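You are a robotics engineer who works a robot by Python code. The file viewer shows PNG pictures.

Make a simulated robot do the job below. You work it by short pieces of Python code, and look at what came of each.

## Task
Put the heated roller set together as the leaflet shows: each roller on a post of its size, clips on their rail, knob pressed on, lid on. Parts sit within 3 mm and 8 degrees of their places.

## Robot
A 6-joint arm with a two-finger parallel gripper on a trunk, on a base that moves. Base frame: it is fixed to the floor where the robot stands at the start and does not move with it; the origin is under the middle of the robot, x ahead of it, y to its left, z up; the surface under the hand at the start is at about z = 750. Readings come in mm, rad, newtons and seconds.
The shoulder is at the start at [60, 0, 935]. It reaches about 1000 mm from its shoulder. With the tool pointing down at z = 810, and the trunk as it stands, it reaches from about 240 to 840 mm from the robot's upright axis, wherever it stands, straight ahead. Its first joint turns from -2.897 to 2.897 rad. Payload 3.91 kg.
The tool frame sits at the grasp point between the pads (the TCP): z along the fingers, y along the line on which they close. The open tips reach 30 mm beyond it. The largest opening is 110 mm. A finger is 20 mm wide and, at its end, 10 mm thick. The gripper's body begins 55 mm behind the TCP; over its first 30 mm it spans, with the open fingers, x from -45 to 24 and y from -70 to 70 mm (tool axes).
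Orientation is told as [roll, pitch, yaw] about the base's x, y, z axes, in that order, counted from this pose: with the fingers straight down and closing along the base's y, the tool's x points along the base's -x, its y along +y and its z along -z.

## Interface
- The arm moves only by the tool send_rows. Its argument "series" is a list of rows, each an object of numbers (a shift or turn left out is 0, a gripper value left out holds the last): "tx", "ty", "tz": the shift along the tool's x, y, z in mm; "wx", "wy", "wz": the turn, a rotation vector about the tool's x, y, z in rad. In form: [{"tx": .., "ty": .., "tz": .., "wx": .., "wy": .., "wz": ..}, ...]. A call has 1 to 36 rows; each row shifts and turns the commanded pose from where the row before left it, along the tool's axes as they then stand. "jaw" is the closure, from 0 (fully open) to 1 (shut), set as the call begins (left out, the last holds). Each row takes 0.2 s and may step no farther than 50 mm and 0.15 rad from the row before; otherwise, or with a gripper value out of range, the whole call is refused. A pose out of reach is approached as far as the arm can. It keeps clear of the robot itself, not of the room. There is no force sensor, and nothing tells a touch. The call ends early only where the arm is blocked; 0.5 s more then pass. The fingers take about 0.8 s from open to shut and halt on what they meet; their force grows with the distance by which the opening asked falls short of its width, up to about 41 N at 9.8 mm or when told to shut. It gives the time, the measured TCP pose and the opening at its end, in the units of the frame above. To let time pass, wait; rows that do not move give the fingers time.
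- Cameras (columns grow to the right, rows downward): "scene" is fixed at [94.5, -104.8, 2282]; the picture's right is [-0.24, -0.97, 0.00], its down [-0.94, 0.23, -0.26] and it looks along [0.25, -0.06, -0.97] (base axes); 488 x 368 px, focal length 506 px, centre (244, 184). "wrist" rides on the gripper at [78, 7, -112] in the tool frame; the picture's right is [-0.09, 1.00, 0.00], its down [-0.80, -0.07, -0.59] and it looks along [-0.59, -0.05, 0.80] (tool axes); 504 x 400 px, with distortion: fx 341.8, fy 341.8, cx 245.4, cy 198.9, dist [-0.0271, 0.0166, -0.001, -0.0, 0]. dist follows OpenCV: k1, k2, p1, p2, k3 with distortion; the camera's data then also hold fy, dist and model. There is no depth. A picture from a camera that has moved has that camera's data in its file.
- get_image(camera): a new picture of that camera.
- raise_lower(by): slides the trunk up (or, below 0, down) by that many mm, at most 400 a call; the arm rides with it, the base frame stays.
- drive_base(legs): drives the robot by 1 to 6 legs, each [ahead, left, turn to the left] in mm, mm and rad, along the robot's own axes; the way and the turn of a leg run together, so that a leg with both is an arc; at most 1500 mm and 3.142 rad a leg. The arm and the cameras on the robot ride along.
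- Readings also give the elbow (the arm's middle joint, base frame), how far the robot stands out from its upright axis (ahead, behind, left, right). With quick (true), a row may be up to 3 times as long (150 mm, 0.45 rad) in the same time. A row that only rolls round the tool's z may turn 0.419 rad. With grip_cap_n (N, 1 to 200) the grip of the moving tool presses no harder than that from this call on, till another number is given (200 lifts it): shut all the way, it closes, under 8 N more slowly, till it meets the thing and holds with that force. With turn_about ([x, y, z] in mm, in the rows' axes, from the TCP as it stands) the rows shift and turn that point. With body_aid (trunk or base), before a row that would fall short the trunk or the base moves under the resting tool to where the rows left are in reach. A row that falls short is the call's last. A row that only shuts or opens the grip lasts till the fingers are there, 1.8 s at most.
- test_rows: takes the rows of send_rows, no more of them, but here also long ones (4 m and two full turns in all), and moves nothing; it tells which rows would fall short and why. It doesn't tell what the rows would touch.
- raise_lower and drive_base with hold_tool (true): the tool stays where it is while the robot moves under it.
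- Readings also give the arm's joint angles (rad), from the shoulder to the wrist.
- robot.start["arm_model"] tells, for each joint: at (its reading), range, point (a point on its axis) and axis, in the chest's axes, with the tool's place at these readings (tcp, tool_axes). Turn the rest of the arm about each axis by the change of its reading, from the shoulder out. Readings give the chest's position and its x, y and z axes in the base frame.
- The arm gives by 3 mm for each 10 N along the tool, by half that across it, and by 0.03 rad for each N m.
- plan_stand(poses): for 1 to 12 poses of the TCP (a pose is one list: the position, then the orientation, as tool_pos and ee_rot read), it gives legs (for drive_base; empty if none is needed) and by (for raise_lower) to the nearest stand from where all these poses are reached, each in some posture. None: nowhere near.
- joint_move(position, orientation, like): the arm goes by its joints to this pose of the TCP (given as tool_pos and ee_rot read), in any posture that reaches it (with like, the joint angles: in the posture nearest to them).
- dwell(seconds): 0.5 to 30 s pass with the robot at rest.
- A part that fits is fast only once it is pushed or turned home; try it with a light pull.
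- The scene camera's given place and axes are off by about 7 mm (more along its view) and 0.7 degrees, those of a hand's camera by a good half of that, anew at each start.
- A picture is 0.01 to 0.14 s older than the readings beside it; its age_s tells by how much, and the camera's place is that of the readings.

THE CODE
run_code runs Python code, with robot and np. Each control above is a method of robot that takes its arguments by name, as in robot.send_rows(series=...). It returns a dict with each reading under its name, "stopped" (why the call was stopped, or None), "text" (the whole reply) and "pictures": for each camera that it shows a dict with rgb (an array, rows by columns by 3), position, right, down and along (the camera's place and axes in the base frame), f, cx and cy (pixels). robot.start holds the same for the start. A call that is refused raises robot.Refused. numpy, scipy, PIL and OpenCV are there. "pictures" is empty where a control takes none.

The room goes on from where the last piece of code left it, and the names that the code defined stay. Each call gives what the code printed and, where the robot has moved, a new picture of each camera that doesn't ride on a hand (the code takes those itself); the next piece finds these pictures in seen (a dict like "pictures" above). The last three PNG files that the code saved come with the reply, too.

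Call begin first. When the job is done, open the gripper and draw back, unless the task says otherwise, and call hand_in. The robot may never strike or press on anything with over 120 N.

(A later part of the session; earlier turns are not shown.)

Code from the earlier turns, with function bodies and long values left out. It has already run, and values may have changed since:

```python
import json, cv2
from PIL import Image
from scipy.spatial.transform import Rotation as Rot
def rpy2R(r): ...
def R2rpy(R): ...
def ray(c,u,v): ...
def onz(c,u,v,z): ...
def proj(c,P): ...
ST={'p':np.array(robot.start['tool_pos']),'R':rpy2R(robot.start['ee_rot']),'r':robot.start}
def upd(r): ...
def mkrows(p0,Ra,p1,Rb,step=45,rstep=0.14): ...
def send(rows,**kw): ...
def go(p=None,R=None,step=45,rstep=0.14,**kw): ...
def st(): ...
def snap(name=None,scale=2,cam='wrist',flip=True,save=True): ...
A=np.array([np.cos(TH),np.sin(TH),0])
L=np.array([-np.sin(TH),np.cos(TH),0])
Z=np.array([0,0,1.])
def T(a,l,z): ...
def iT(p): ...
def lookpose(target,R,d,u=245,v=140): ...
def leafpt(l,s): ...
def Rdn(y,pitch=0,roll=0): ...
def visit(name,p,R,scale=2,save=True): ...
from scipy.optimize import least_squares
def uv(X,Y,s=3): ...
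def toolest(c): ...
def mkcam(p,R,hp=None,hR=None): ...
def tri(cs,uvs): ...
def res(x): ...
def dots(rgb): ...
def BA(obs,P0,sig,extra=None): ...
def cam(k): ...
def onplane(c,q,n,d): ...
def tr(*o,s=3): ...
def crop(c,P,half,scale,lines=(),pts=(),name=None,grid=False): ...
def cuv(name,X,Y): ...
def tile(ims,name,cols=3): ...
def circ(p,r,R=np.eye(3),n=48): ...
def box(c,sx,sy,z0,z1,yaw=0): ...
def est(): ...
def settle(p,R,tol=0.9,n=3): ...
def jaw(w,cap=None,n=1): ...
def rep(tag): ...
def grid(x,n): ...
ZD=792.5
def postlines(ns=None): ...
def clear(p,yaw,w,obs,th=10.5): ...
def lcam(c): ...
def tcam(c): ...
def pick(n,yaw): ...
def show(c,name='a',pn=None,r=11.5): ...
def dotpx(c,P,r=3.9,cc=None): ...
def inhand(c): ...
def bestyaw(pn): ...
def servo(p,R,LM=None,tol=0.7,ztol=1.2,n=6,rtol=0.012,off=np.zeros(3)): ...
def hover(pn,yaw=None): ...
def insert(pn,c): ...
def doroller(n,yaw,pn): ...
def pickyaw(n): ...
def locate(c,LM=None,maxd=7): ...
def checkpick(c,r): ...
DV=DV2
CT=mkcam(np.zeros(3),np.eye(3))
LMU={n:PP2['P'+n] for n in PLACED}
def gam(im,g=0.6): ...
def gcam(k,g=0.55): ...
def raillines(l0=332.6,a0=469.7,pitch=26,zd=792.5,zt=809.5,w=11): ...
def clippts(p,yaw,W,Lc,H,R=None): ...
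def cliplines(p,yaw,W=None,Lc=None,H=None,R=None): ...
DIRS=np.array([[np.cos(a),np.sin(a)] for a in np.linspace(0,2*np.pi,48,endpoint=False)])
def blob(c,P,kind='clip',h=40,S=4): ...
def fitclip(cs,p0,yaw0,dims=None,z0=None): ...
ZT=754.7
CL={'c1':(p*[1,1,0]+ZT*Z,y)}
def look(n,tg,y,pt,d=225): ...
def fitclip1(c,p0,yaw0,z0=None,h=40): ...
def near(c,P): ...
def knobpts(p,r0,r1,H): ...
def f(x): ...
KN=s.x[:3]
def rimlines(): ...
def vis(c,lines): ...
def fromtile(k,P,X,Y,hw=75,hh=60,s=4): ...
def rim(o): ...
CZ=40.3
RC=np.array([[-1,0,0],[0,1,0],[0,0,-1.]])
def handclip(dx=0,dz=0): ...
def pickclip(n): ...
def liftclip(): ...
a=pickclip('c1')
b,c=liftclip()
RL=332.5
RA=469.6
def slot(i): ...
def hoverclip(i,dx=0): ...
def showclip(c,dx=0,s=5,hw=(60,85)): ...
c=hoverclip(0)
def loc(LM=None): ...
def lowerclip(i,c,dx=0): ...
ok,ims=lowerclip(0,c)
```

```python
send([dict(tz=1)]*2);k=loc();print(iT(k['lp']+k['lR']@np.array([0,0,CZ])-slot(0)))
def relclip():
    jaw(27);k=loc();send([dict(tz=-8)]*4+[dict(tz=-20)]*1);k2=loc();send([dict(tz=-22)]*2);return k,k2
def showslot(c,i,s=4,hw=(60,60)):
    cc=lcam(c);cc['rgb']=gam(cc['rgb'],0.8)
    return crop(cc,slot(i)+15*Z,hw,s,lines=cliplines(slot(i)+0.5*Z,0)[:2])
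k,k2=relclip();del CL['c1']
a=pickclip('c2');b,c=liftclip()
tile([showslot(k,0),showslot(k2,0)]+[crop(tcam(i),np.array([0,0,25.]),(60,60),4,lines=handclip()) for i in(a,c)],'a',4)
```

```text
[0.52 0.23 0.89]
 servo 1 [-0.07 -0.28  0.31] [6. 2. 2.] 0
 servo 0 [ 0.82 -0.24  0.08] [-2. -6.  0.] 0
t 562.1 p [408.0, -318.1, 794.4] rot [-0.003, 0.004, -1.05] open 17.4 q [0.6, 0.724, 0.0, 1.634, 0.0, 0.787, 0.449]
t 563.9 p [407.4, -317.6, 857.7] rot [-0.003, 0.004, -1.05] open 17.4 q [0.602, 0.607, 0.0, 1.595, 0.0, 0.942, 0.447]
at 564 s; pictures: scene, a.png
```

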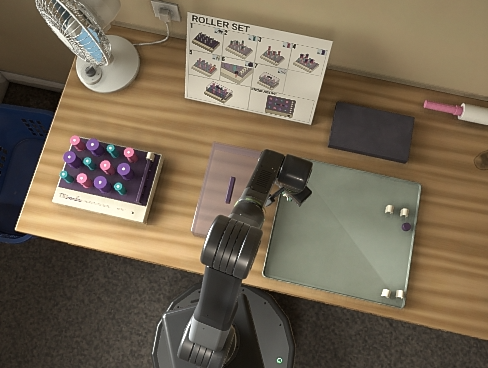

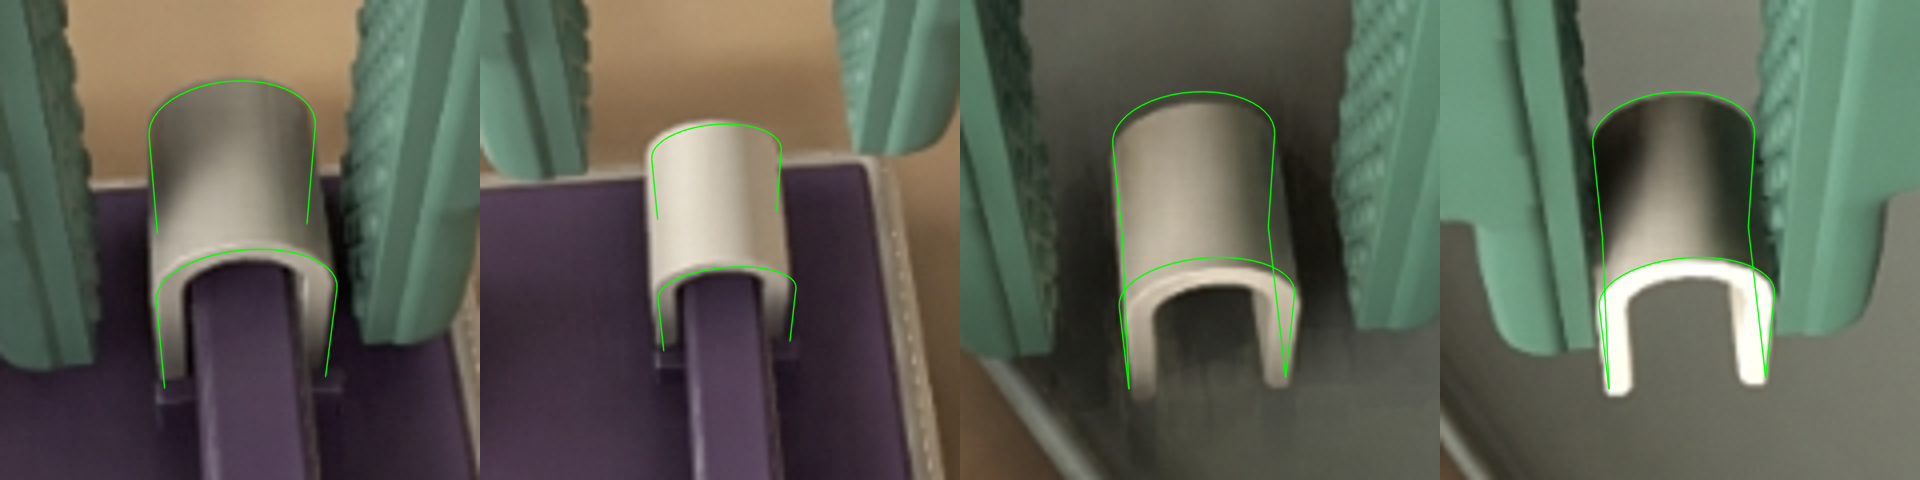

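```python
def cycle(i,dx,done,nxt):
    c=hoverclip(i,dx);ok,ims=lowerclip(i,c,dx);print('placed',ok)
    out=[showclip(ims[0],dx,s=3,hw=(60,80)),showclip(ims[-1],dx,s=3,hw=(60,80))]
    if ok:
        k,k2=relclip();del CL[done];out.append(showslot(k2,i,s=3,hw=(60,80)))
        if nxt:
            a=pickclip(nxt);b,c=liftclip()
            out+=[crop(tcam(k),np.array([0,0,25.]),(45,60),4,lines=handclip()) for k in(a,c)]
    tile(out,'a',5)
CL['c3']=(T(545.6,-413.6,ZT),np.deg2rad(-2));CL['c4']=(T(545.4,-460,ZT),np.deg2rad(1));CL['c5']=(T(294.6,-442.2,ZT),CL['c5'][1]);CL['c6']=(T(302,-483.1,ZT),CL['c6'][1])
cycle(1,0.4,'c2','c3')
```

```text
servo 0 [ 0.71 -0.75 -0.81] [ 5. -2. -3.] 2
 servo 3 [-0.21  0.16 -0.44] [ 3. -1. -2.] 2
   [ 0.69 -0.45 12.02] 2
   [ 0.8  -0.45  3.45] 2
  end [ 0.16 -0.84 -0.08] 1
placed True
 servo 0 [-0.15 -0.53 -1.44] [ 1. -5.  1.] 0
 servo 1 [0.   0.48 0.17] [-4.  5. -1.] 0
t 586.5 p [302.5, -614.6, 794.8] rot [-0.002, 0.002, -0.499] open 17.4 q [1.094, 1.045, 0.0, 0.946, -0.003, 1.15, -0.593]
t 588.5 p [303.0, -614.6, 858.6] rot [-0.002, 0.002, -0.499] open 17.4 q [1.094, 0.965, 0.0, 0.906, -0.003, 1.269, -0.593]
at 588 s; pictures: scene, a.png
```

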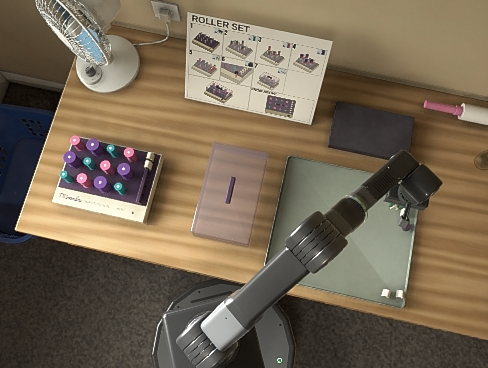

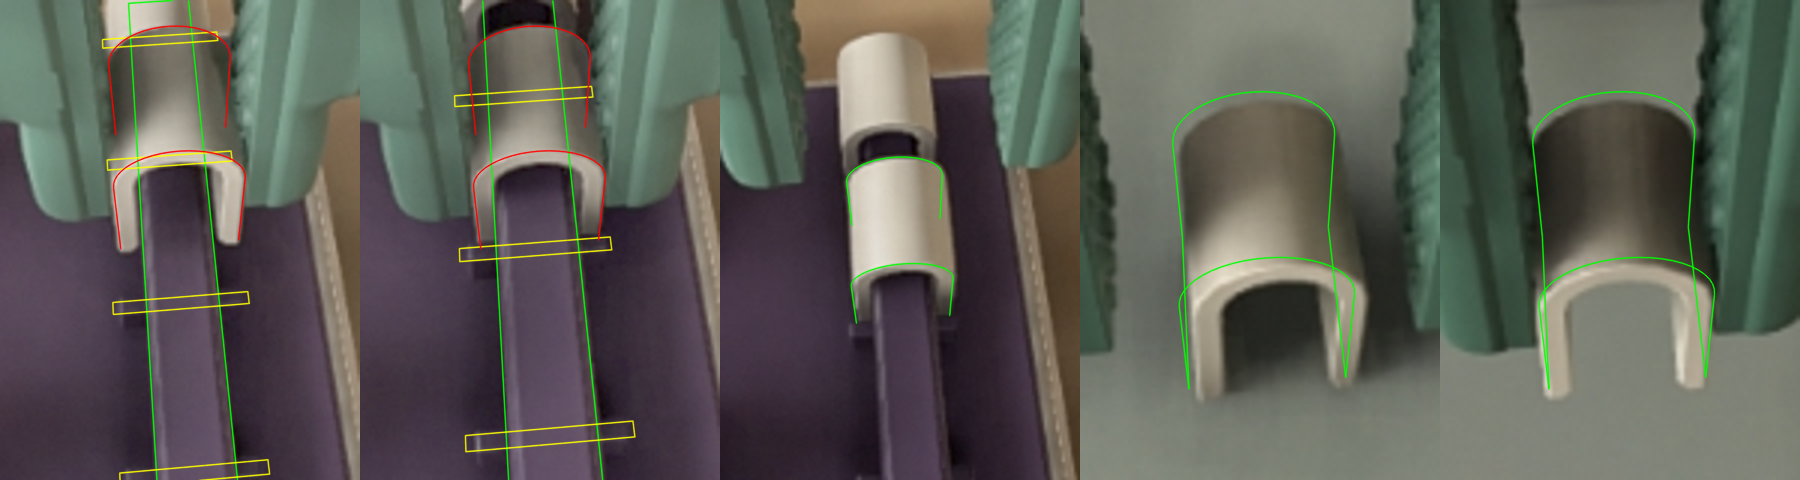

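```python
cycle(2,0.9,'c3','c4')
```

```text
servo 1 [-1.26 -0.12  0.55] [ 5. -2. -2.] 3
 servo 1 [0.08 0.49 0.52] [ 4. -3. -2.] 1
   [-1.82  0.04 13.05] 1
   [-1.65  0.12  4.98] 1
  end [-2.21 -1.02  1.14] 1
placed True
 servo 1 [-0.79 -0.05  0.58] [ 0.  5. -0.] 0
 servo 2 [ 0.28 -0.34  0.78] [-2. -4. -0.] 0
t 613.7 p [281.7, -655.1, 794.7] rot [-0.004, 0.002, -0.446] open 17.5 q [1.148, 1.114, 0.0, 0.803, -0.005, 1.223, -0.7]
t 615.3 p [280.1, -657.0, 860.9] rot [-0.003, 0.003, -0.445] open 17.5 q [1.15, 1.042, 0.0, 0.749, -0.005, 1.347, -0.702]
at 615 s; pictures: scene, a.png
```

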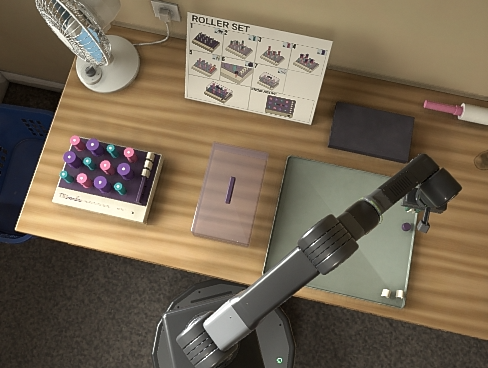

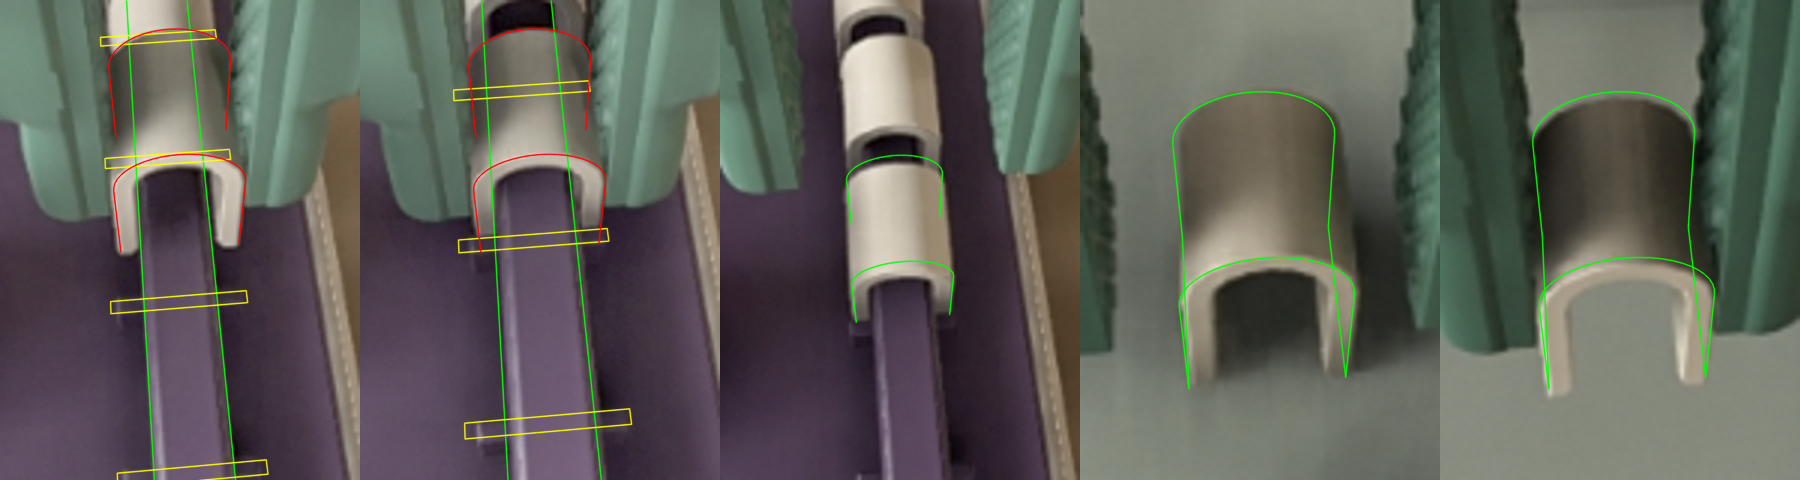

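```python
def lowerclip(i,c,dx=0):
    z=c['lp'][2];ims=[c];ok=True
    for zt,stp in[(844,2.5),(836,3)]:
        dz=z-zt;n=int(np.ceil(dz/stp));send([dict(tz=dz/n)]*n);z=zt
        for j in range(4):
            k=loc();foot=k['lp']+k['lR']@np.array([dx,0,CZ]);e=iT(foot-slot(i));print('  ',e,k['n'])
            if k['lp'][2]-zt>2.8: ok=False;break
            if abs(e[0])<0.7 or j==3:break
            send([dict(tx=0.7*e[0])])
        ims.append(k)
        if not ok:break
    if ok:
        dz=(z+k['lp'][2])/2-830.3;send([dict(tz=dz/3)]*3);k=loc();foot=k['lp']+k['lR']@np.array([dx,0,CZ]);print('  end',iT(foot-slot(i)),k['n']);ims.append(k)
        ok=foot[2]-ZD<2
    return ok,ims
cycle(3,0.6,'c4','c5')
```

```text
servo 0 [-0.45 -0.1   2.24] [-2.  4. -1.] 2
 servo 1 [-0.23 -0.09  0.7 ] [-1.  3. -1.] 2
   [ 0.3   0.37 11.7 ] 2
   [0.73 0.37 3.82] 2
   [1.13 0.4  2.93] 2
   [-0.56 -0.1   3.24] 1
  end [-1.07  0.38 -0.28] 1
placed True
 servo 0 [-0.36  0.63  0.  ] [-6.  3. -2.] 0
 servo 1 [0.59 0.03 0.38] [ 3. -1. -4.] 0
t 639.9 p [64.8, -528.3, 794.9] rot [0.001, 0.0, -0.637] open 17.4 q [1.436, 0.806, 0.0, 1.454, 0.002, 0.88, -0.801]
t 641.9 p [67.1, -525.4, 861.0] rot [0.003, 0.0, -0.637] open 17.4 q [1.433, 0.698, 0.0, 1.419, 0.002, 1.026, -0.798]
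at 642 s; pictures: scene, a.png
```

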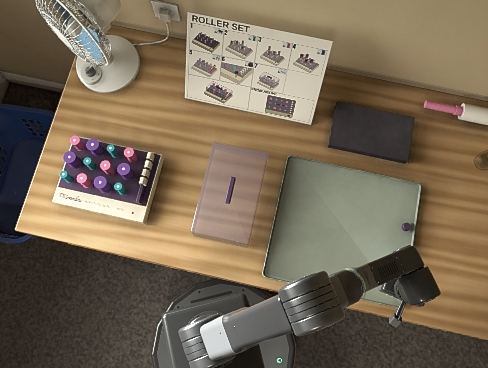

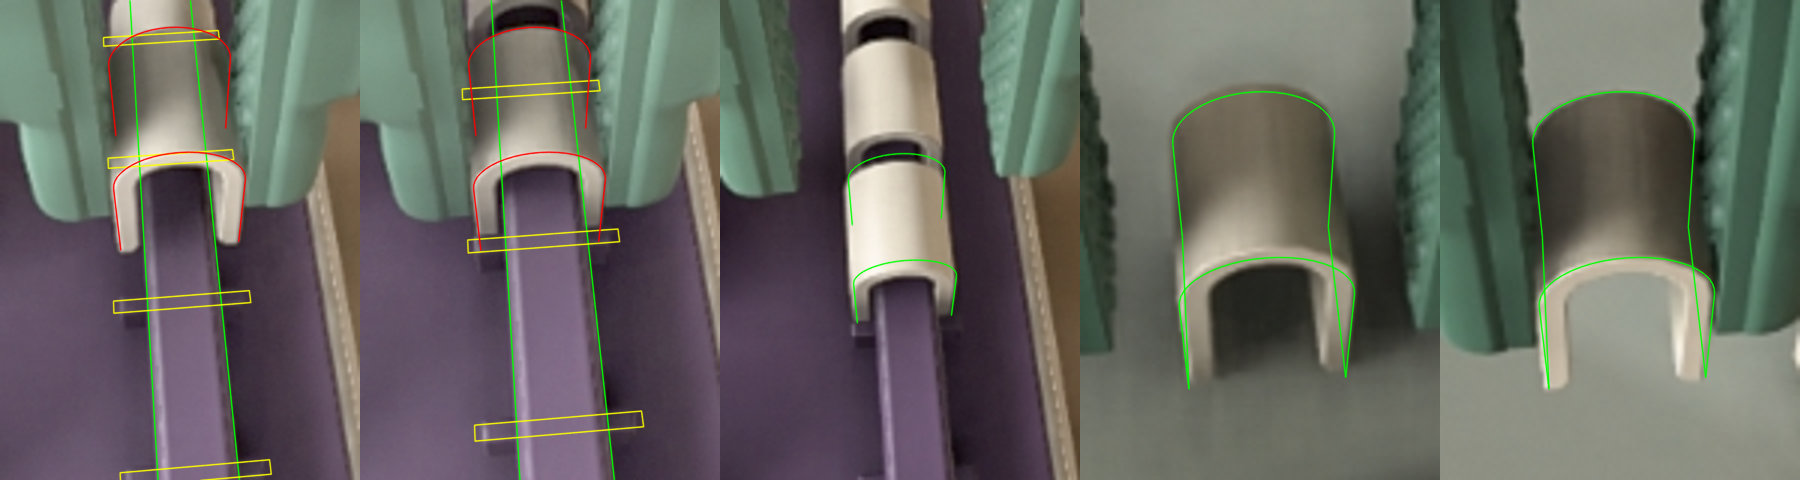

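```python
cycle(4,0.4,'c5','c6')
```

```text
servo 1 [-0.06 -0.03  0.52] [-1.  0. -3.] 2
 servo 2 [-0.06  0.09  0.22] [-0.  0. -2.] 1
   [-0.43  0.19 11.73] 1
   [-0.54  0.36  4.14] 1
  end [ 0.03  0.16 -0.02] 1
placed True
 servo 1 [-0.61  0.03 -1.35] [ 2. -2.  3.] 0
 servo 2 [-0.68  0.16 -0.17] [-4. -2.  2.] 0
t 667.5 p [55.3, -568.1, 795.2] rot [-0.006, 0.0, -0.393] open 17.4 q [1.463, 0.869, 0.0, 1.319, -0.005, 0.946, -1.068]
t 669.6 p [54.9, -568.2, 859.2] rot [-0.008, 0.0, -0.393] open 17.4 q [1.463, 0.775, 0.0, 1.278, -0.005, 1.08, -1.068]
at 670 s; pictures: scene, a.png
```

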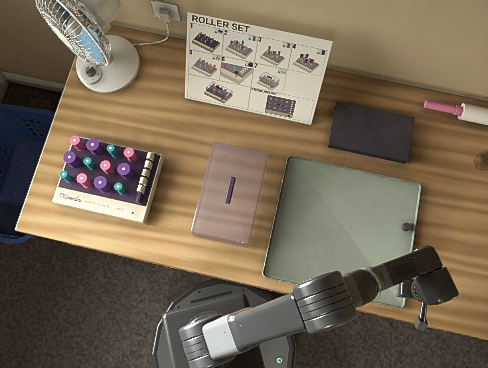

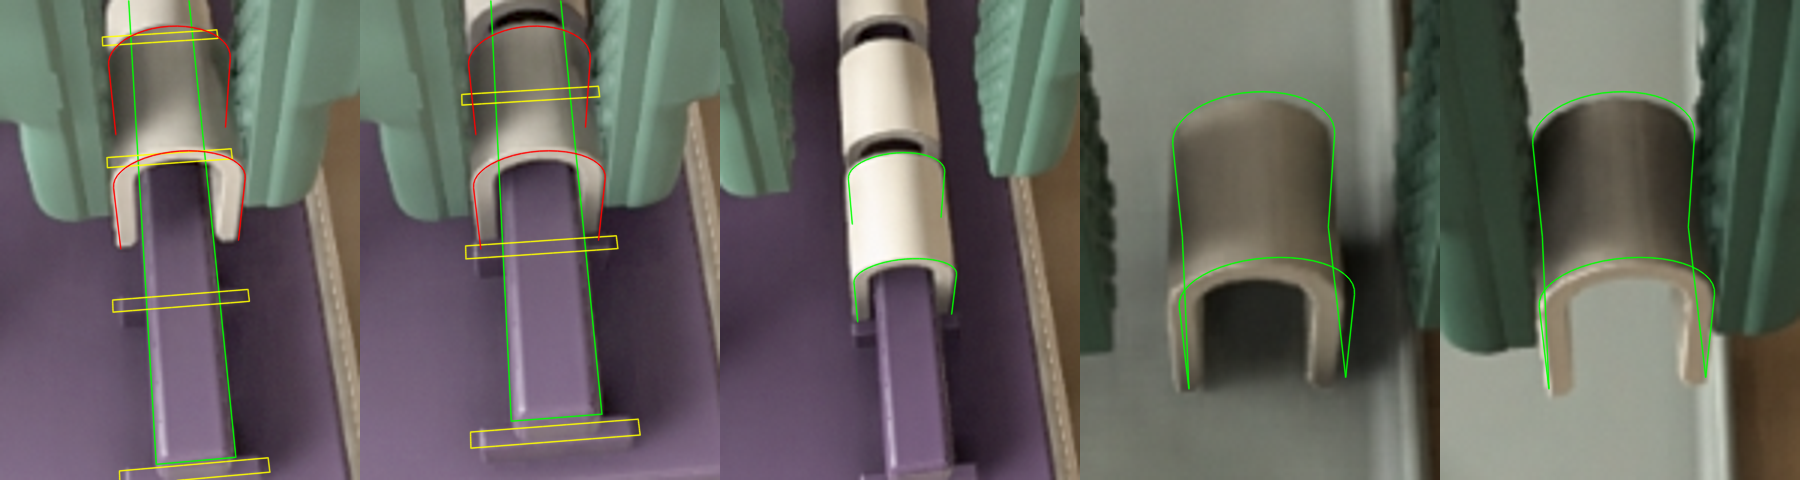

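```python
cycle(5,0.9,'c6',None)
jaw(110)
SH=T(358.8,341.8,796)
def view(n,tg,y,pt,d,ro=0,v=120):
    R=Rdn(y,pt,ro);p=lookpose(tg,R,d,v=v)
    go(ST['p']*[1,1,0]+[0,0,max(935,ST['p'][2])]);go(p*[1,1,0]+[0,0,max(935,p[2])],R)
    c=visit(n,p,R,save=False)
    if c is None: return
    pp,RR,ns,e=locate(c,LMU);p0,R0_=toolest(c);DV[n]=np.r_[pp-p0,1000*Rot.from_matrix(R0_.T@RR).as_rotvec()];print('  dots',len(ns))
view('s0',T(470,335,815),1.57,0.0,265,v=105)
view('s1',T(385,355,805),0,0.0,232)
view('s2',T(375,355,800),1.2,-0.1,240)
view('s3',T(375,360,800),-0.8,-0.15,245)
view('s4',T(375,355,800),2.6,0,240)
go(ST['p']*[1,1,0]+[0,0,935])
ln=sum([cliplines(slot(i)+0.5*Z,0)[:2] for i in range(6)],[])
crop(gcam('s0',0.8),T(470,335,810),(135,45),6,lines=ln,name='b')
tile([crop(k,SH,22,10,pts=[SH]) for k in['s1','s2','s3','s4','r0','r1','r3','r4']],'c',4)
```

```text
servo 0 [ 0.57 -0.21  0.69] [-2.  7. -1.] 1
 servo 1 [-0.08  0.37 -0.88] [-6. -1. -3.] 1
   [ 0.38 -0.59 11.99] 1
   [-0.11 -0.66  4.07] 1
  end [ 0.71 -0.92  0.84] 0
placed True
t 690.8 p [558.4, 74.7, 951.4] rot [-0.005, 0.002, 1.104] open 109.7 q [-0.281, 0.539, 0.0, 1.388, -0.005, 1.211, -0.822]
  dots 6
t 695.0 p [490.4, 154.0, 909.1] rot [0.004, 0.008, -0.464] open 109.7 q [-0.482, 0.504, 0.0, 1.581, 0.01, 1.056, 0.941]
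  dots 1
t 698.8 p [469.7, 131.7, 908.0] rot [0.003, -0.1, 0.735] open 109.7 q [-0.447, 0.419, 0.0, 1.712, 0.04, 0.916, -0.311]
  dots 2
t 704.2 p [486.6, 188.2, 910.4] rot [0.0, -0.149, -1.262] open 109.7 q [-0.614, 0.532, 0.0, 1.571, -0.159, 1.089, 1.955]
  dots 4
s4 SKIP would fall short: row 1, 2, 3, 4 (row 1: joint 6 at its end (1 is at the shoulder); short by 9.0 mm and 0.419 rad; another posture of the arm reaches the last pose; with body_aid the robot looks for a place from which the rows are in reach)
Traceback (most recent call last):
  File "code47", line 18, in <module>
    tile([crop(k,SH,22,10,pts=[SH]) for k in['s1','s2','s3','s4','r0','r1','r3','r4']],'c',4)
          ~~~~^^^^^^^^^^^^^^^^^^^^^
  File "code13", line 6, in crop
    c=cam(c) if isinstance(c,str) else c
      ~~~^^^
  File "code12", line 5, in cam
    c=PICS[k] if isinstance(k,str) else k
      ~~~~^^^
KeyError: 's4'
at 707 s; pictures: scene, a.png, b.png
```

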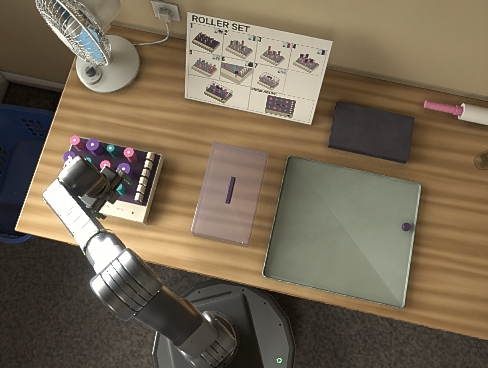

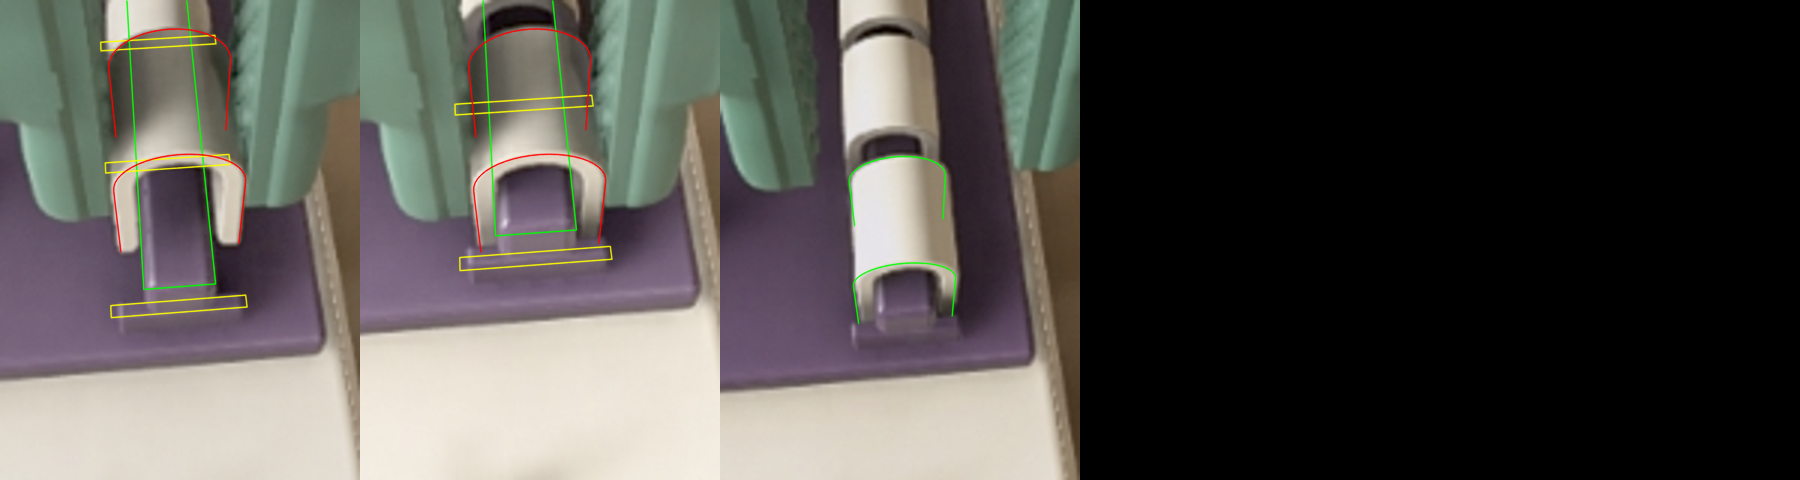

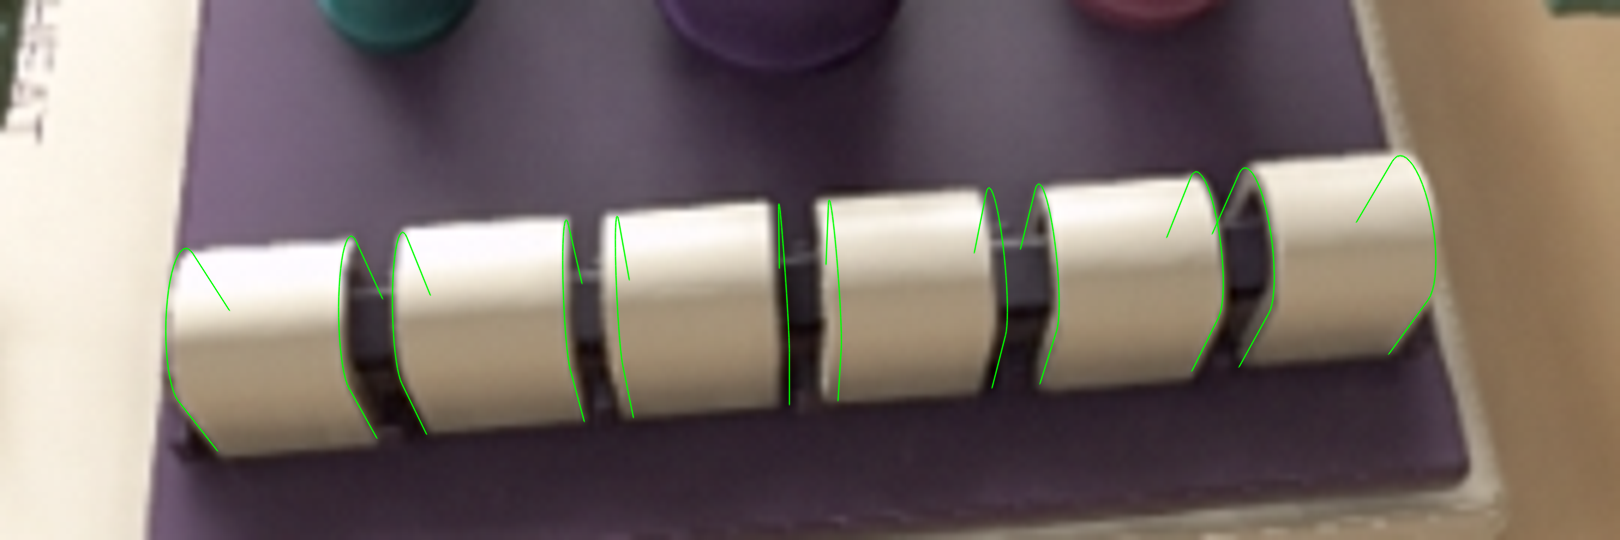

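```python
st();print(iT(ST['p']))
go(T(385,330,945),Rdn(-1.2));go(T(385,330,945),Rdn(0));st()
KS=['s1','s2','s3','r0','r1','r3','r4']
tile([crop(k,SH,20,10,pts=[SH]) for k in KS],'c',4)
```

```text
t 707.5 p [493.3, 164.7, 934.2] rot [0.053, -0.097, -2.446] open 109.7 q [-0.534, 0.513, 0.0, 1.497, -0.072, 1.216, 3.004]
[367.34 368.15 934.2 ]
t 711.4 p [490.3, 121.9, 944.0] rot [0.0, 0.0, -0.461] open 109.7 q [-0.422, 0.436, 0.0, 1.567, 0.0, 1.138, 0.883]
at 711 s; pictures: scene, c.png
```

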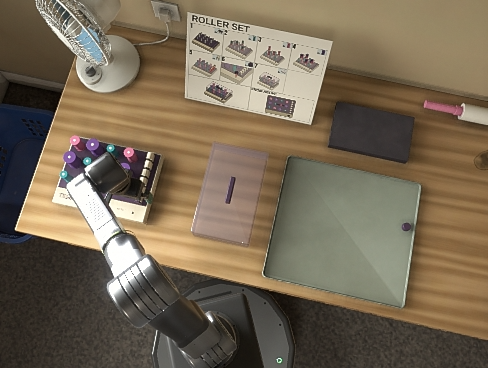

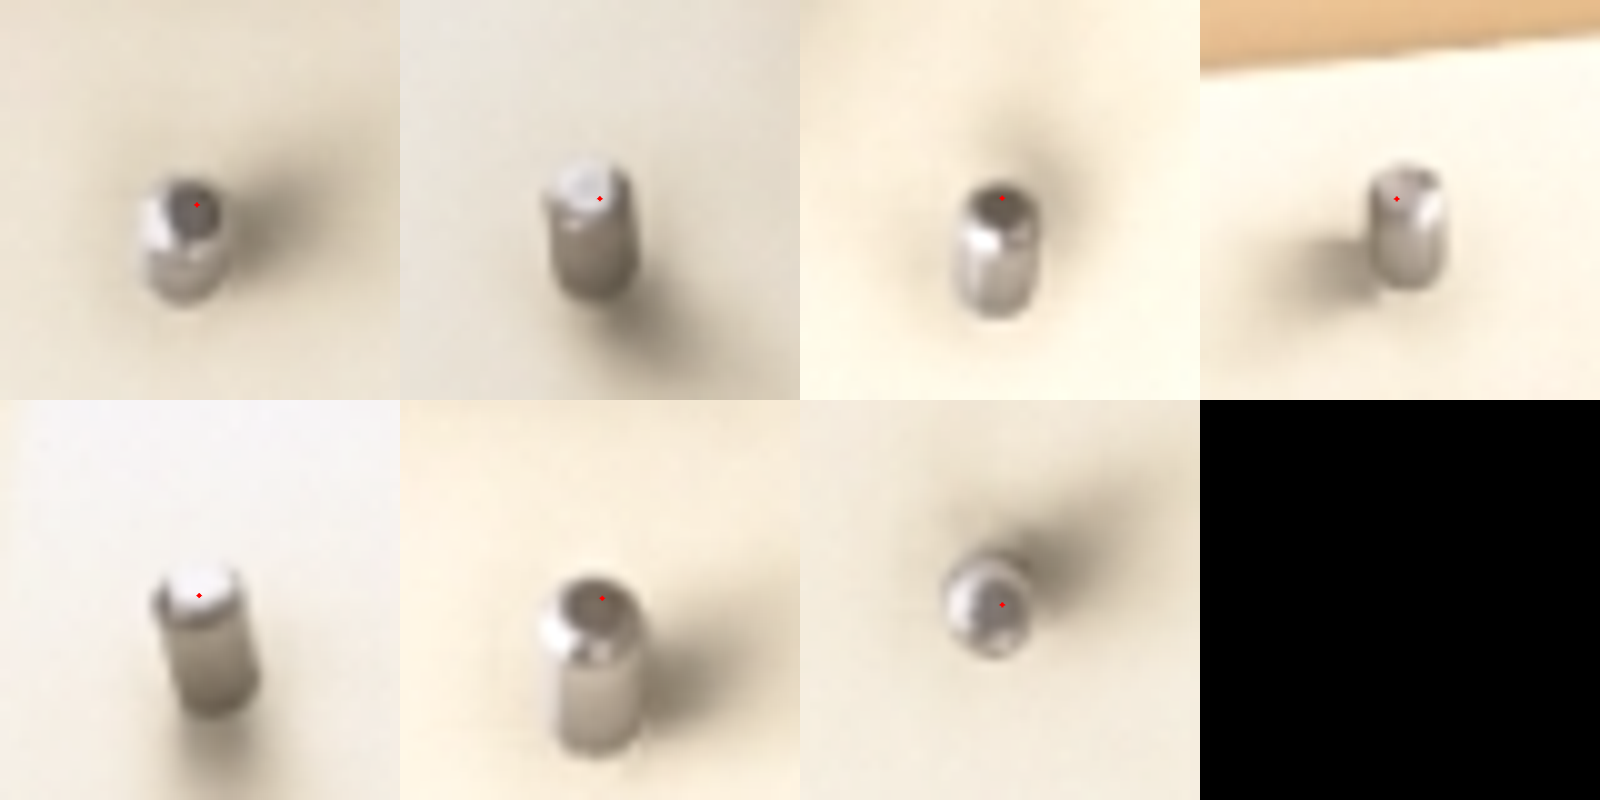

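```python
def trt(P,o,hw=20,s=10):
    cq=[fromtile(k,P,X,Y,hw,hw,s) for k,X,Y in o];Q=tri([c for c,q in cq],[q for c,q in cq])
    print(iT(Q),np.array([np.linalg.norm(proj(c,Q)[0]-q) for c,q in cq]));return Q
SHT=trt(SH,[('s1',193,211),('s2',188,187),('s3',201,204),('r0',204,188),('r1',197,185),('r3',197,208),('r4',195,208)])
SHB=trt(SH,[('s1',185,266),('s2',196,265),('s3',197,285),('r0',209,259),('r1',216,289),('r3',197,327)])
def unitlines(a0=386.7,a1=552.5,l0=308.3,l1=585.5,zd=793.0,zb=787.5):
    return box(T((a0+a1)/2,(l0+l1)/2,0),a1-a0,l1-l0,zb,zd)
ims=[]
for k,P in[('r3',T(387,308,790)),('r1',T(387,308,790)),('r4',T(387,308,790)),('r0',T(387,308,790)),('r2',T(552,308,790)),('r5',T(552,308,790)),('s0',T(552,308,790)),('u11',T(552,585,790))]:
    ims.append(crop(gcam(k,0.7),P,24,9,lines=vis(cam(k),unitlines())))
tile(ims,'a',4)
```

```text
[358.4  342.36 796.36] [0.38 0.52 0.14 0.33 0.39 0.76 0.49]
[358.08 342.29 785.39] [0.35 0.32 0.29 0.29 0.33 0.73]
at 711 s; pictures: a.png
```

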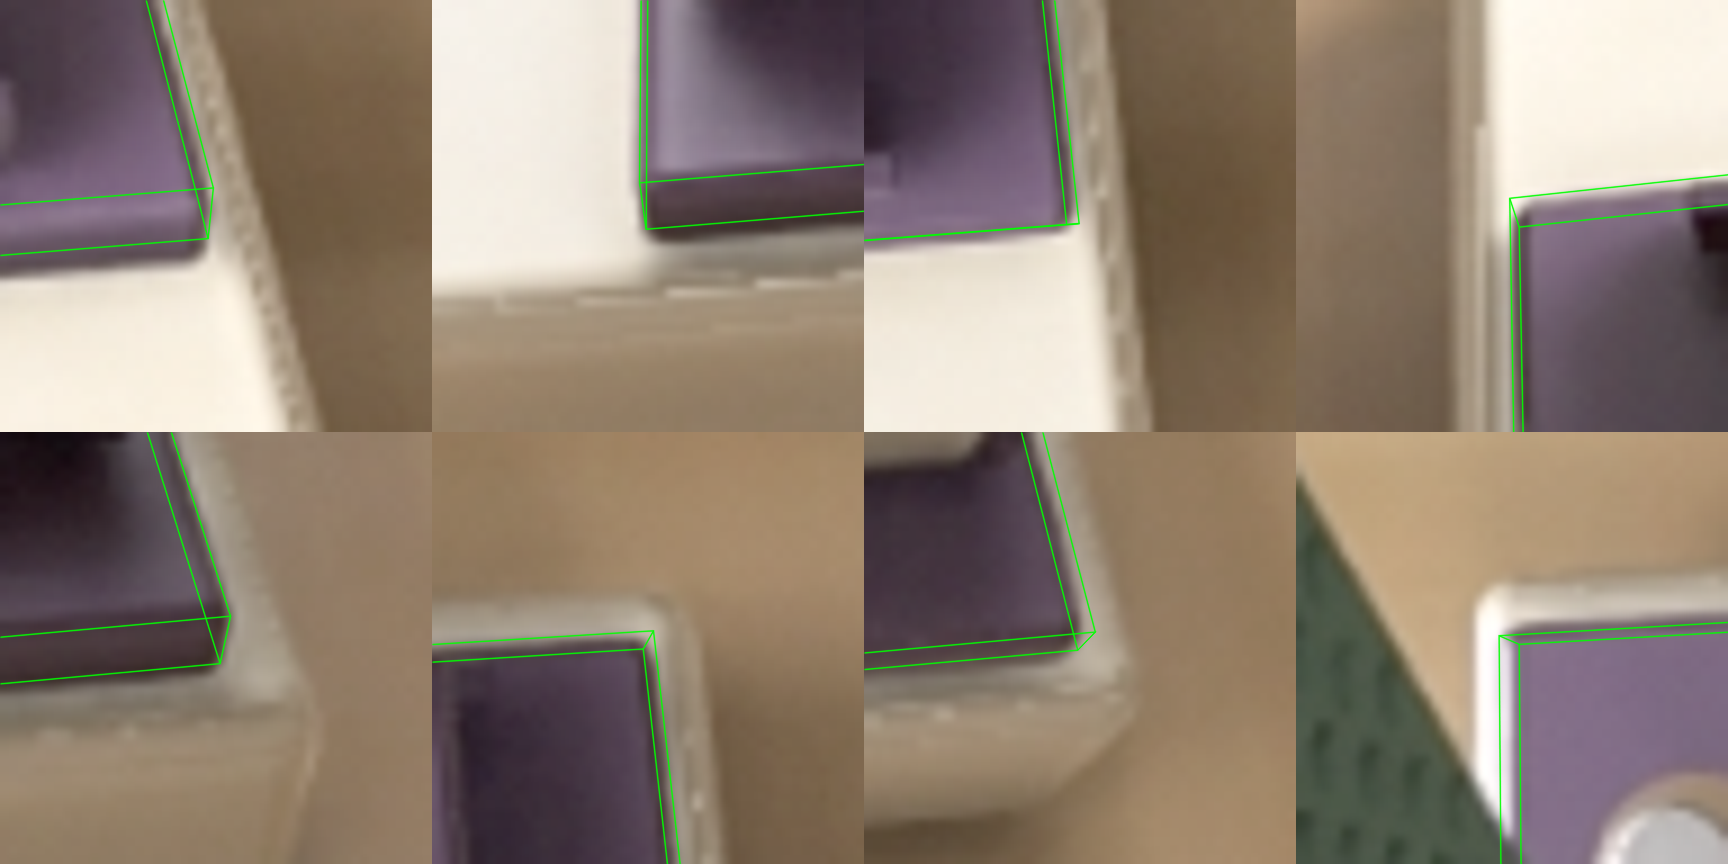

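```python
KZ=33.5
R=Rdn(-np.pi/2);p=KN*[1,1,0]+ZT*Z
go(T(420,0,930),Rdn(-0.7),jaw=1-38/110);go(p*[1,1,0]+[0,0,900],R)
go(p+60*Z,R,step=30);servo(p+60*Z,R,{},tol=1.0,ztol=1.5,n=4)
go(p+(KZ+6)*Z,R,step=7);servo(p+(KZ+6)*Z,R,{},tol=0.9,ztol=1,n=3)
go(p+KZ*Z,R,step=3);a=servo(p+KZ*Z,R,{},tol=0.9,ztol=0.9,n=3);st()
def handknob(dx=0,dz=0): return [circ([dx,0,KZ+dz],12),circ([dx,0,KZ+dz-16],10.8)]
crop(gcam(tcam(a),0.7),np.array([0,0,25.]),(70,55),6,lines=handknob(),name='a');
```

```text
servo 2 [0.21 0.1  0.21] [-5. -4. -0.] 0
 servo 0 [0.48 0.27 0.73] [4. 0. 1.] 0
 servo 0 [-0.51  0.42  0.8 ] [ 1. -1.  1.] 0
t 722.3 p [240.8, -649.6, 787.8] rot [0.001, 0.001, -2.034] open 40.3 q [1.203, 1.084, 0.0, 0.887, 0.002, 1.169, 0.831]
at 722 s; pictures: scene, a.png
```

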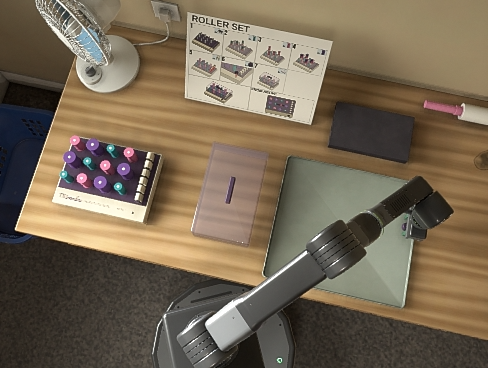

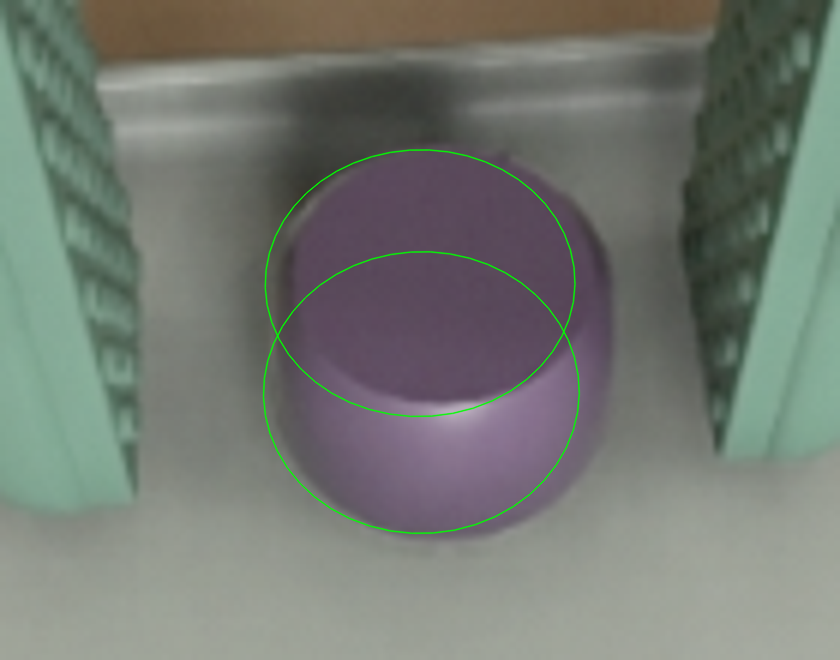

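```python
send([dict(ty=-1.4)]);a=snap();jaw(0,cap=35);b=snap();st()
go(ST['p']+15*Z,step=5);go(ST['p']*[1,1,0]+[0,0,900],step=30);c=snap();st()
tile([crop(gcam(tcam(k),0.7),np.array([0,0,25.]),(45,45),7,lines=handknob()) for k in(a,b,c)],'a',3)
s_=blob(tcam(c),np.array([0,0,25.]),'knob',h=45)
def kp(x): return np.concatenate([circ([x[0],x[1],x[2]],x[3]),circ([x[0],x[1],x[2]-14],x[3]),circ([x[0],x[1],x[2]-16],x[3]-2)])
r_=least_squares(lambda x:np.r_[((proj(CT,kp(x))@DIRS.T).max(0)-s_)/0.6,(x[2]-KZ)/0.7],[0,0,KZ,12],loss='soft_l1');print(r_.x,np.sqrt(np.mean(r_.fun**2)))
```

```text
t 724.3 p [240.1, -649.9, 788.8] rot [-0.002, 0.001, -2.034] open 24.8 q [1.203, 1.082, 0.0, 0.887, -0.002, 1.171, 0.833]
t 726.6 p [239.1, -650.8, 898.6] rot [-0.002, 0.001, -2.034] open 24.8 q [1.204, 0.965, 0.0, 0.792, -0.002, 1.382, 0.829]
[ 0.58 -0.03 33.25 11.92] 1.0488384232782215
at 727 s; pictures: scene, a.png
```

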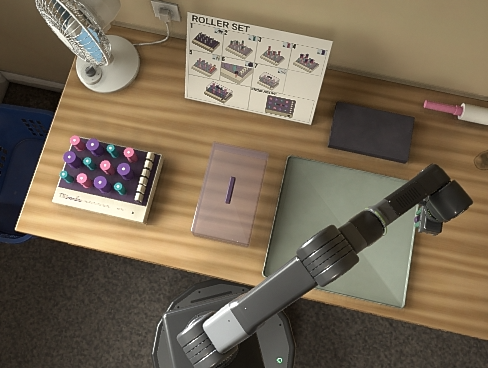

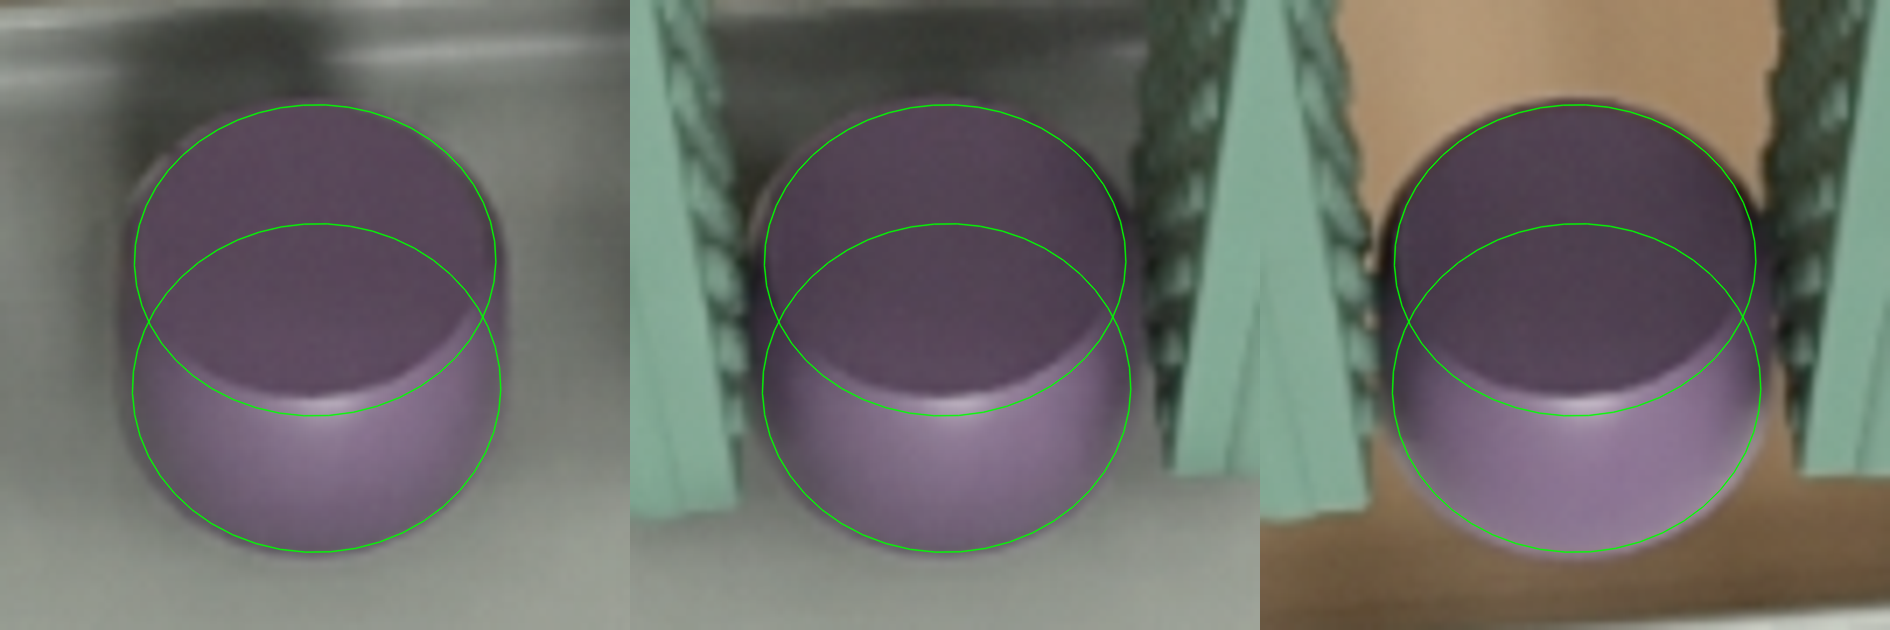

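```python
SHX=T(358.25,342.3,0);ZP=785.4;KX=0.15
R=Rdn(0);go(ST['p']*[1,1,0]+[0,0,930]);go(T(420,0,930),Rdn(-0.7));go(SHX+930*Z,R)
go(SHX+872*Z,R,step=20);c1=servo(SHX+872*Z,R,LMU,tol=0.7,ztol=2,n=4,off=np.array([0,0,33.5]))
def shaftlines(): return [circ(SHX+796.4*Z,2),circ(SHX+ZP*Z,3)]
def showk(c,s=4,hw=(130,100)):
    cc=lcam(c);ln=shaftlines()+unitlines(386.6,552,308.6,585,792.5,785.4)+[((cc['tR']@x.T).T+cc['tp'],(255,0,0)) for x in [circ([KX,0,KZ],12.4),circ([KX,0,KZ],3)]]
    return crop(cc,cc['tp']+cc['tR']@np.array([5,0,40.]),hw,s,lines=vis(cc,ln))
go(SHX+834*Z,R,step=8);c2=servo(SHX+834*Z,R,LMU,tol=0.9,ztol=1.5,n=3,off=np.array([0,0,33.5]))
tile([showk(c1,3,(150,110)),showk(c2,3,(150,110))],'a',2)
```

```text
servo 3 [0.7  0.33 0.06] [-1. -5.  2.] 0
 servo 2 [0.5  0.41 1.12] [1. 4. 1.] 0
at 738 s; pictures: scene, a.png
```

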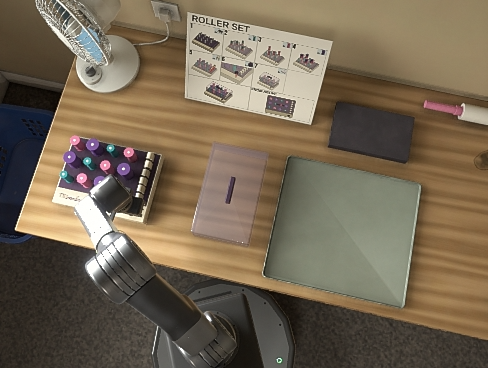

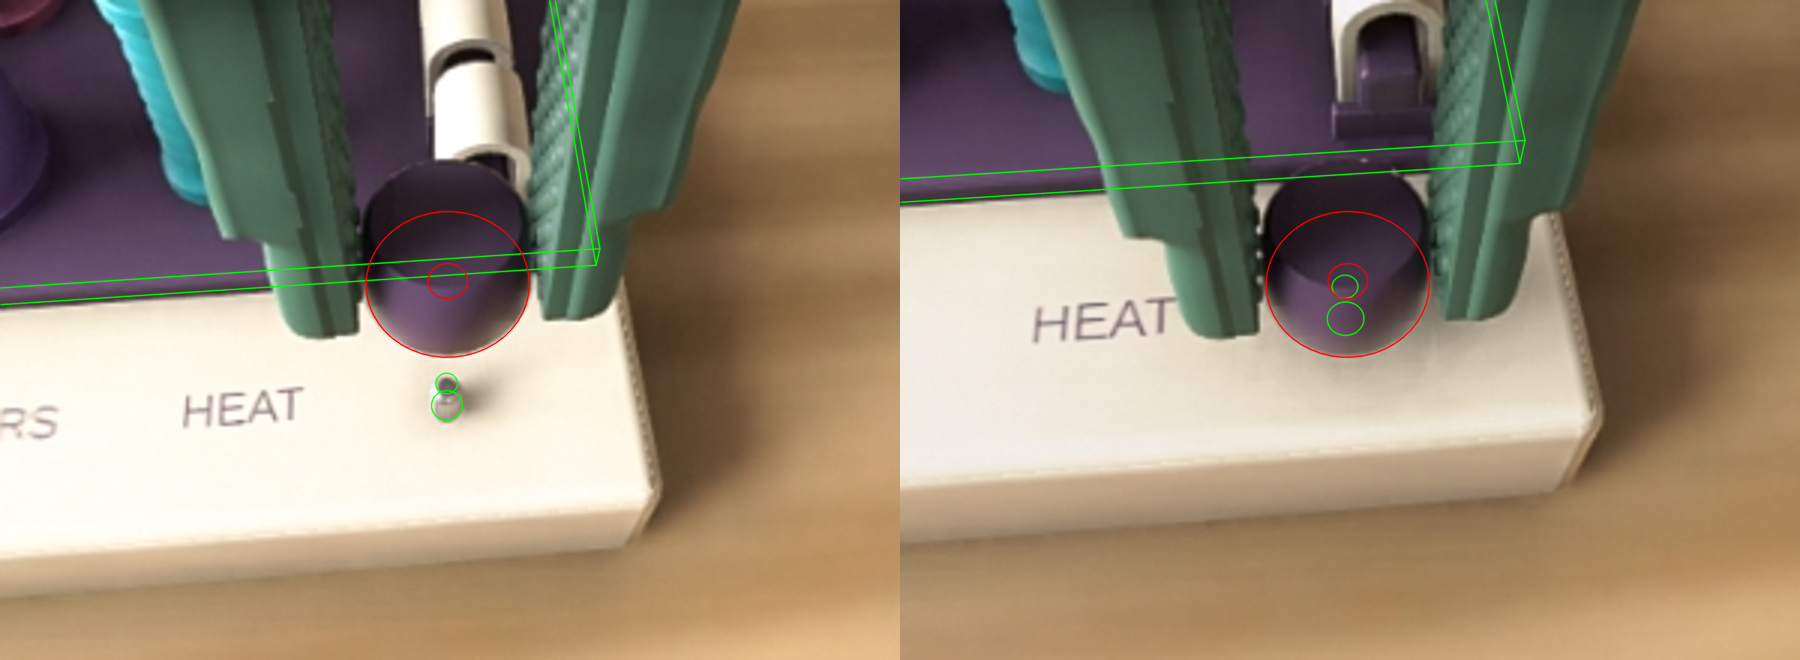

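```python
def ortho(cc,a0,a1,l0,l1,z,res=0.125):
    aa,ll=np.meshgrid(np.arange(a0,a1+1e-6,res),np.arange(l0,l1+1e-6,res),indexing='ij')
    q=proj(cc,aa.reshape(-1,1)*A+ll.reshape(-1,1)*L+z*Z).astype(np.float32)-0.5
    g=cc['rgb'].astype(np.float32).mean(2)
    o=cv2.remap(g,q[:,0].reshape(aa.shape),q[:,1].reshape(aa.shape),cv2.INTER_CUBIC)
    return cv2.GaussianBlur(o,(0,0),2)/(cv2.GaussianBlur(o,(0,0),16)+1)
def match(cc,ref,bx,m=3):
    a0,a1,l0,l1=bx;t=ortho(ref,a0,a1,l0,l1,ZP);s=ortho(cc,a0-m,a1+m,l0-m,l1+m,ZP)
    r=cv2.matchTemplate(s,t,cv2.TM_CCOEFF_NORMED);i,j=np.unravel_index(r.argmax(),r.shape)
    return np.array([i*.125-m,j*.125-m]),r.max()
REF=cam('r4');BX=[(352,365,376,394),(352,365,418,440)]
for k,cc in[('s1',cam('s1')),('r3',cam('r3')),('r0',cam('r0')),('s3',cam('s3')),('c1',lcam(c1)),('c2',lcam(c2))]:
    print(k,[match(cc,REF,b) for b in BX])
print('r4 shaft',iT(onz(REF,*fromtile('r4',SH,195,208,20,20,10)[1],796.4)))
o=ortho(REF,340,380,335,460,ZP);o2=ortho(lcam(c2),340,380,335,460,ZP)
Image.fromarray(np.clip(np.vstack([o[::-1,::-1],o2[::-1,::-1]])*400-200,0,255).astype(np.uint8)).save('a.png')
```

```text
s1 [(array([0.12, 0.  ]), np.float32(0.9438675)), (array([0.12, 0.  ]), np.float32(0.9382387))]
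r3 [(array([0.38, 0.12]), np.float32(0.9486467)), (array([0.38, 0.  ]), np.float32(0.9257744))]
r0 [(array([-0.5 ,  0.12]), np.float32(0.8646733)), (array([-0.38,  0.12]), np.float32(0.837091))]
s3 [(array([ 0.25, -0.25]), np.float32(0.95841324)), (array([ 0.25, -0.62]), np.float32(0.15138909))]
c1 [(array([-0.5 ,  0.25]), np.float32(0.89503247)), (array([-0.5 ,  0.25]), np.float32(0.9430834))]
c2 [(array([-0.25, -0.12]), np.float32(0.8930109)), (array([-0.25, -0.12]), np.float32(0.9150966))]
r4 shaft [358.7 342.3 796.4]
at 738 s; pictures: a.png
```

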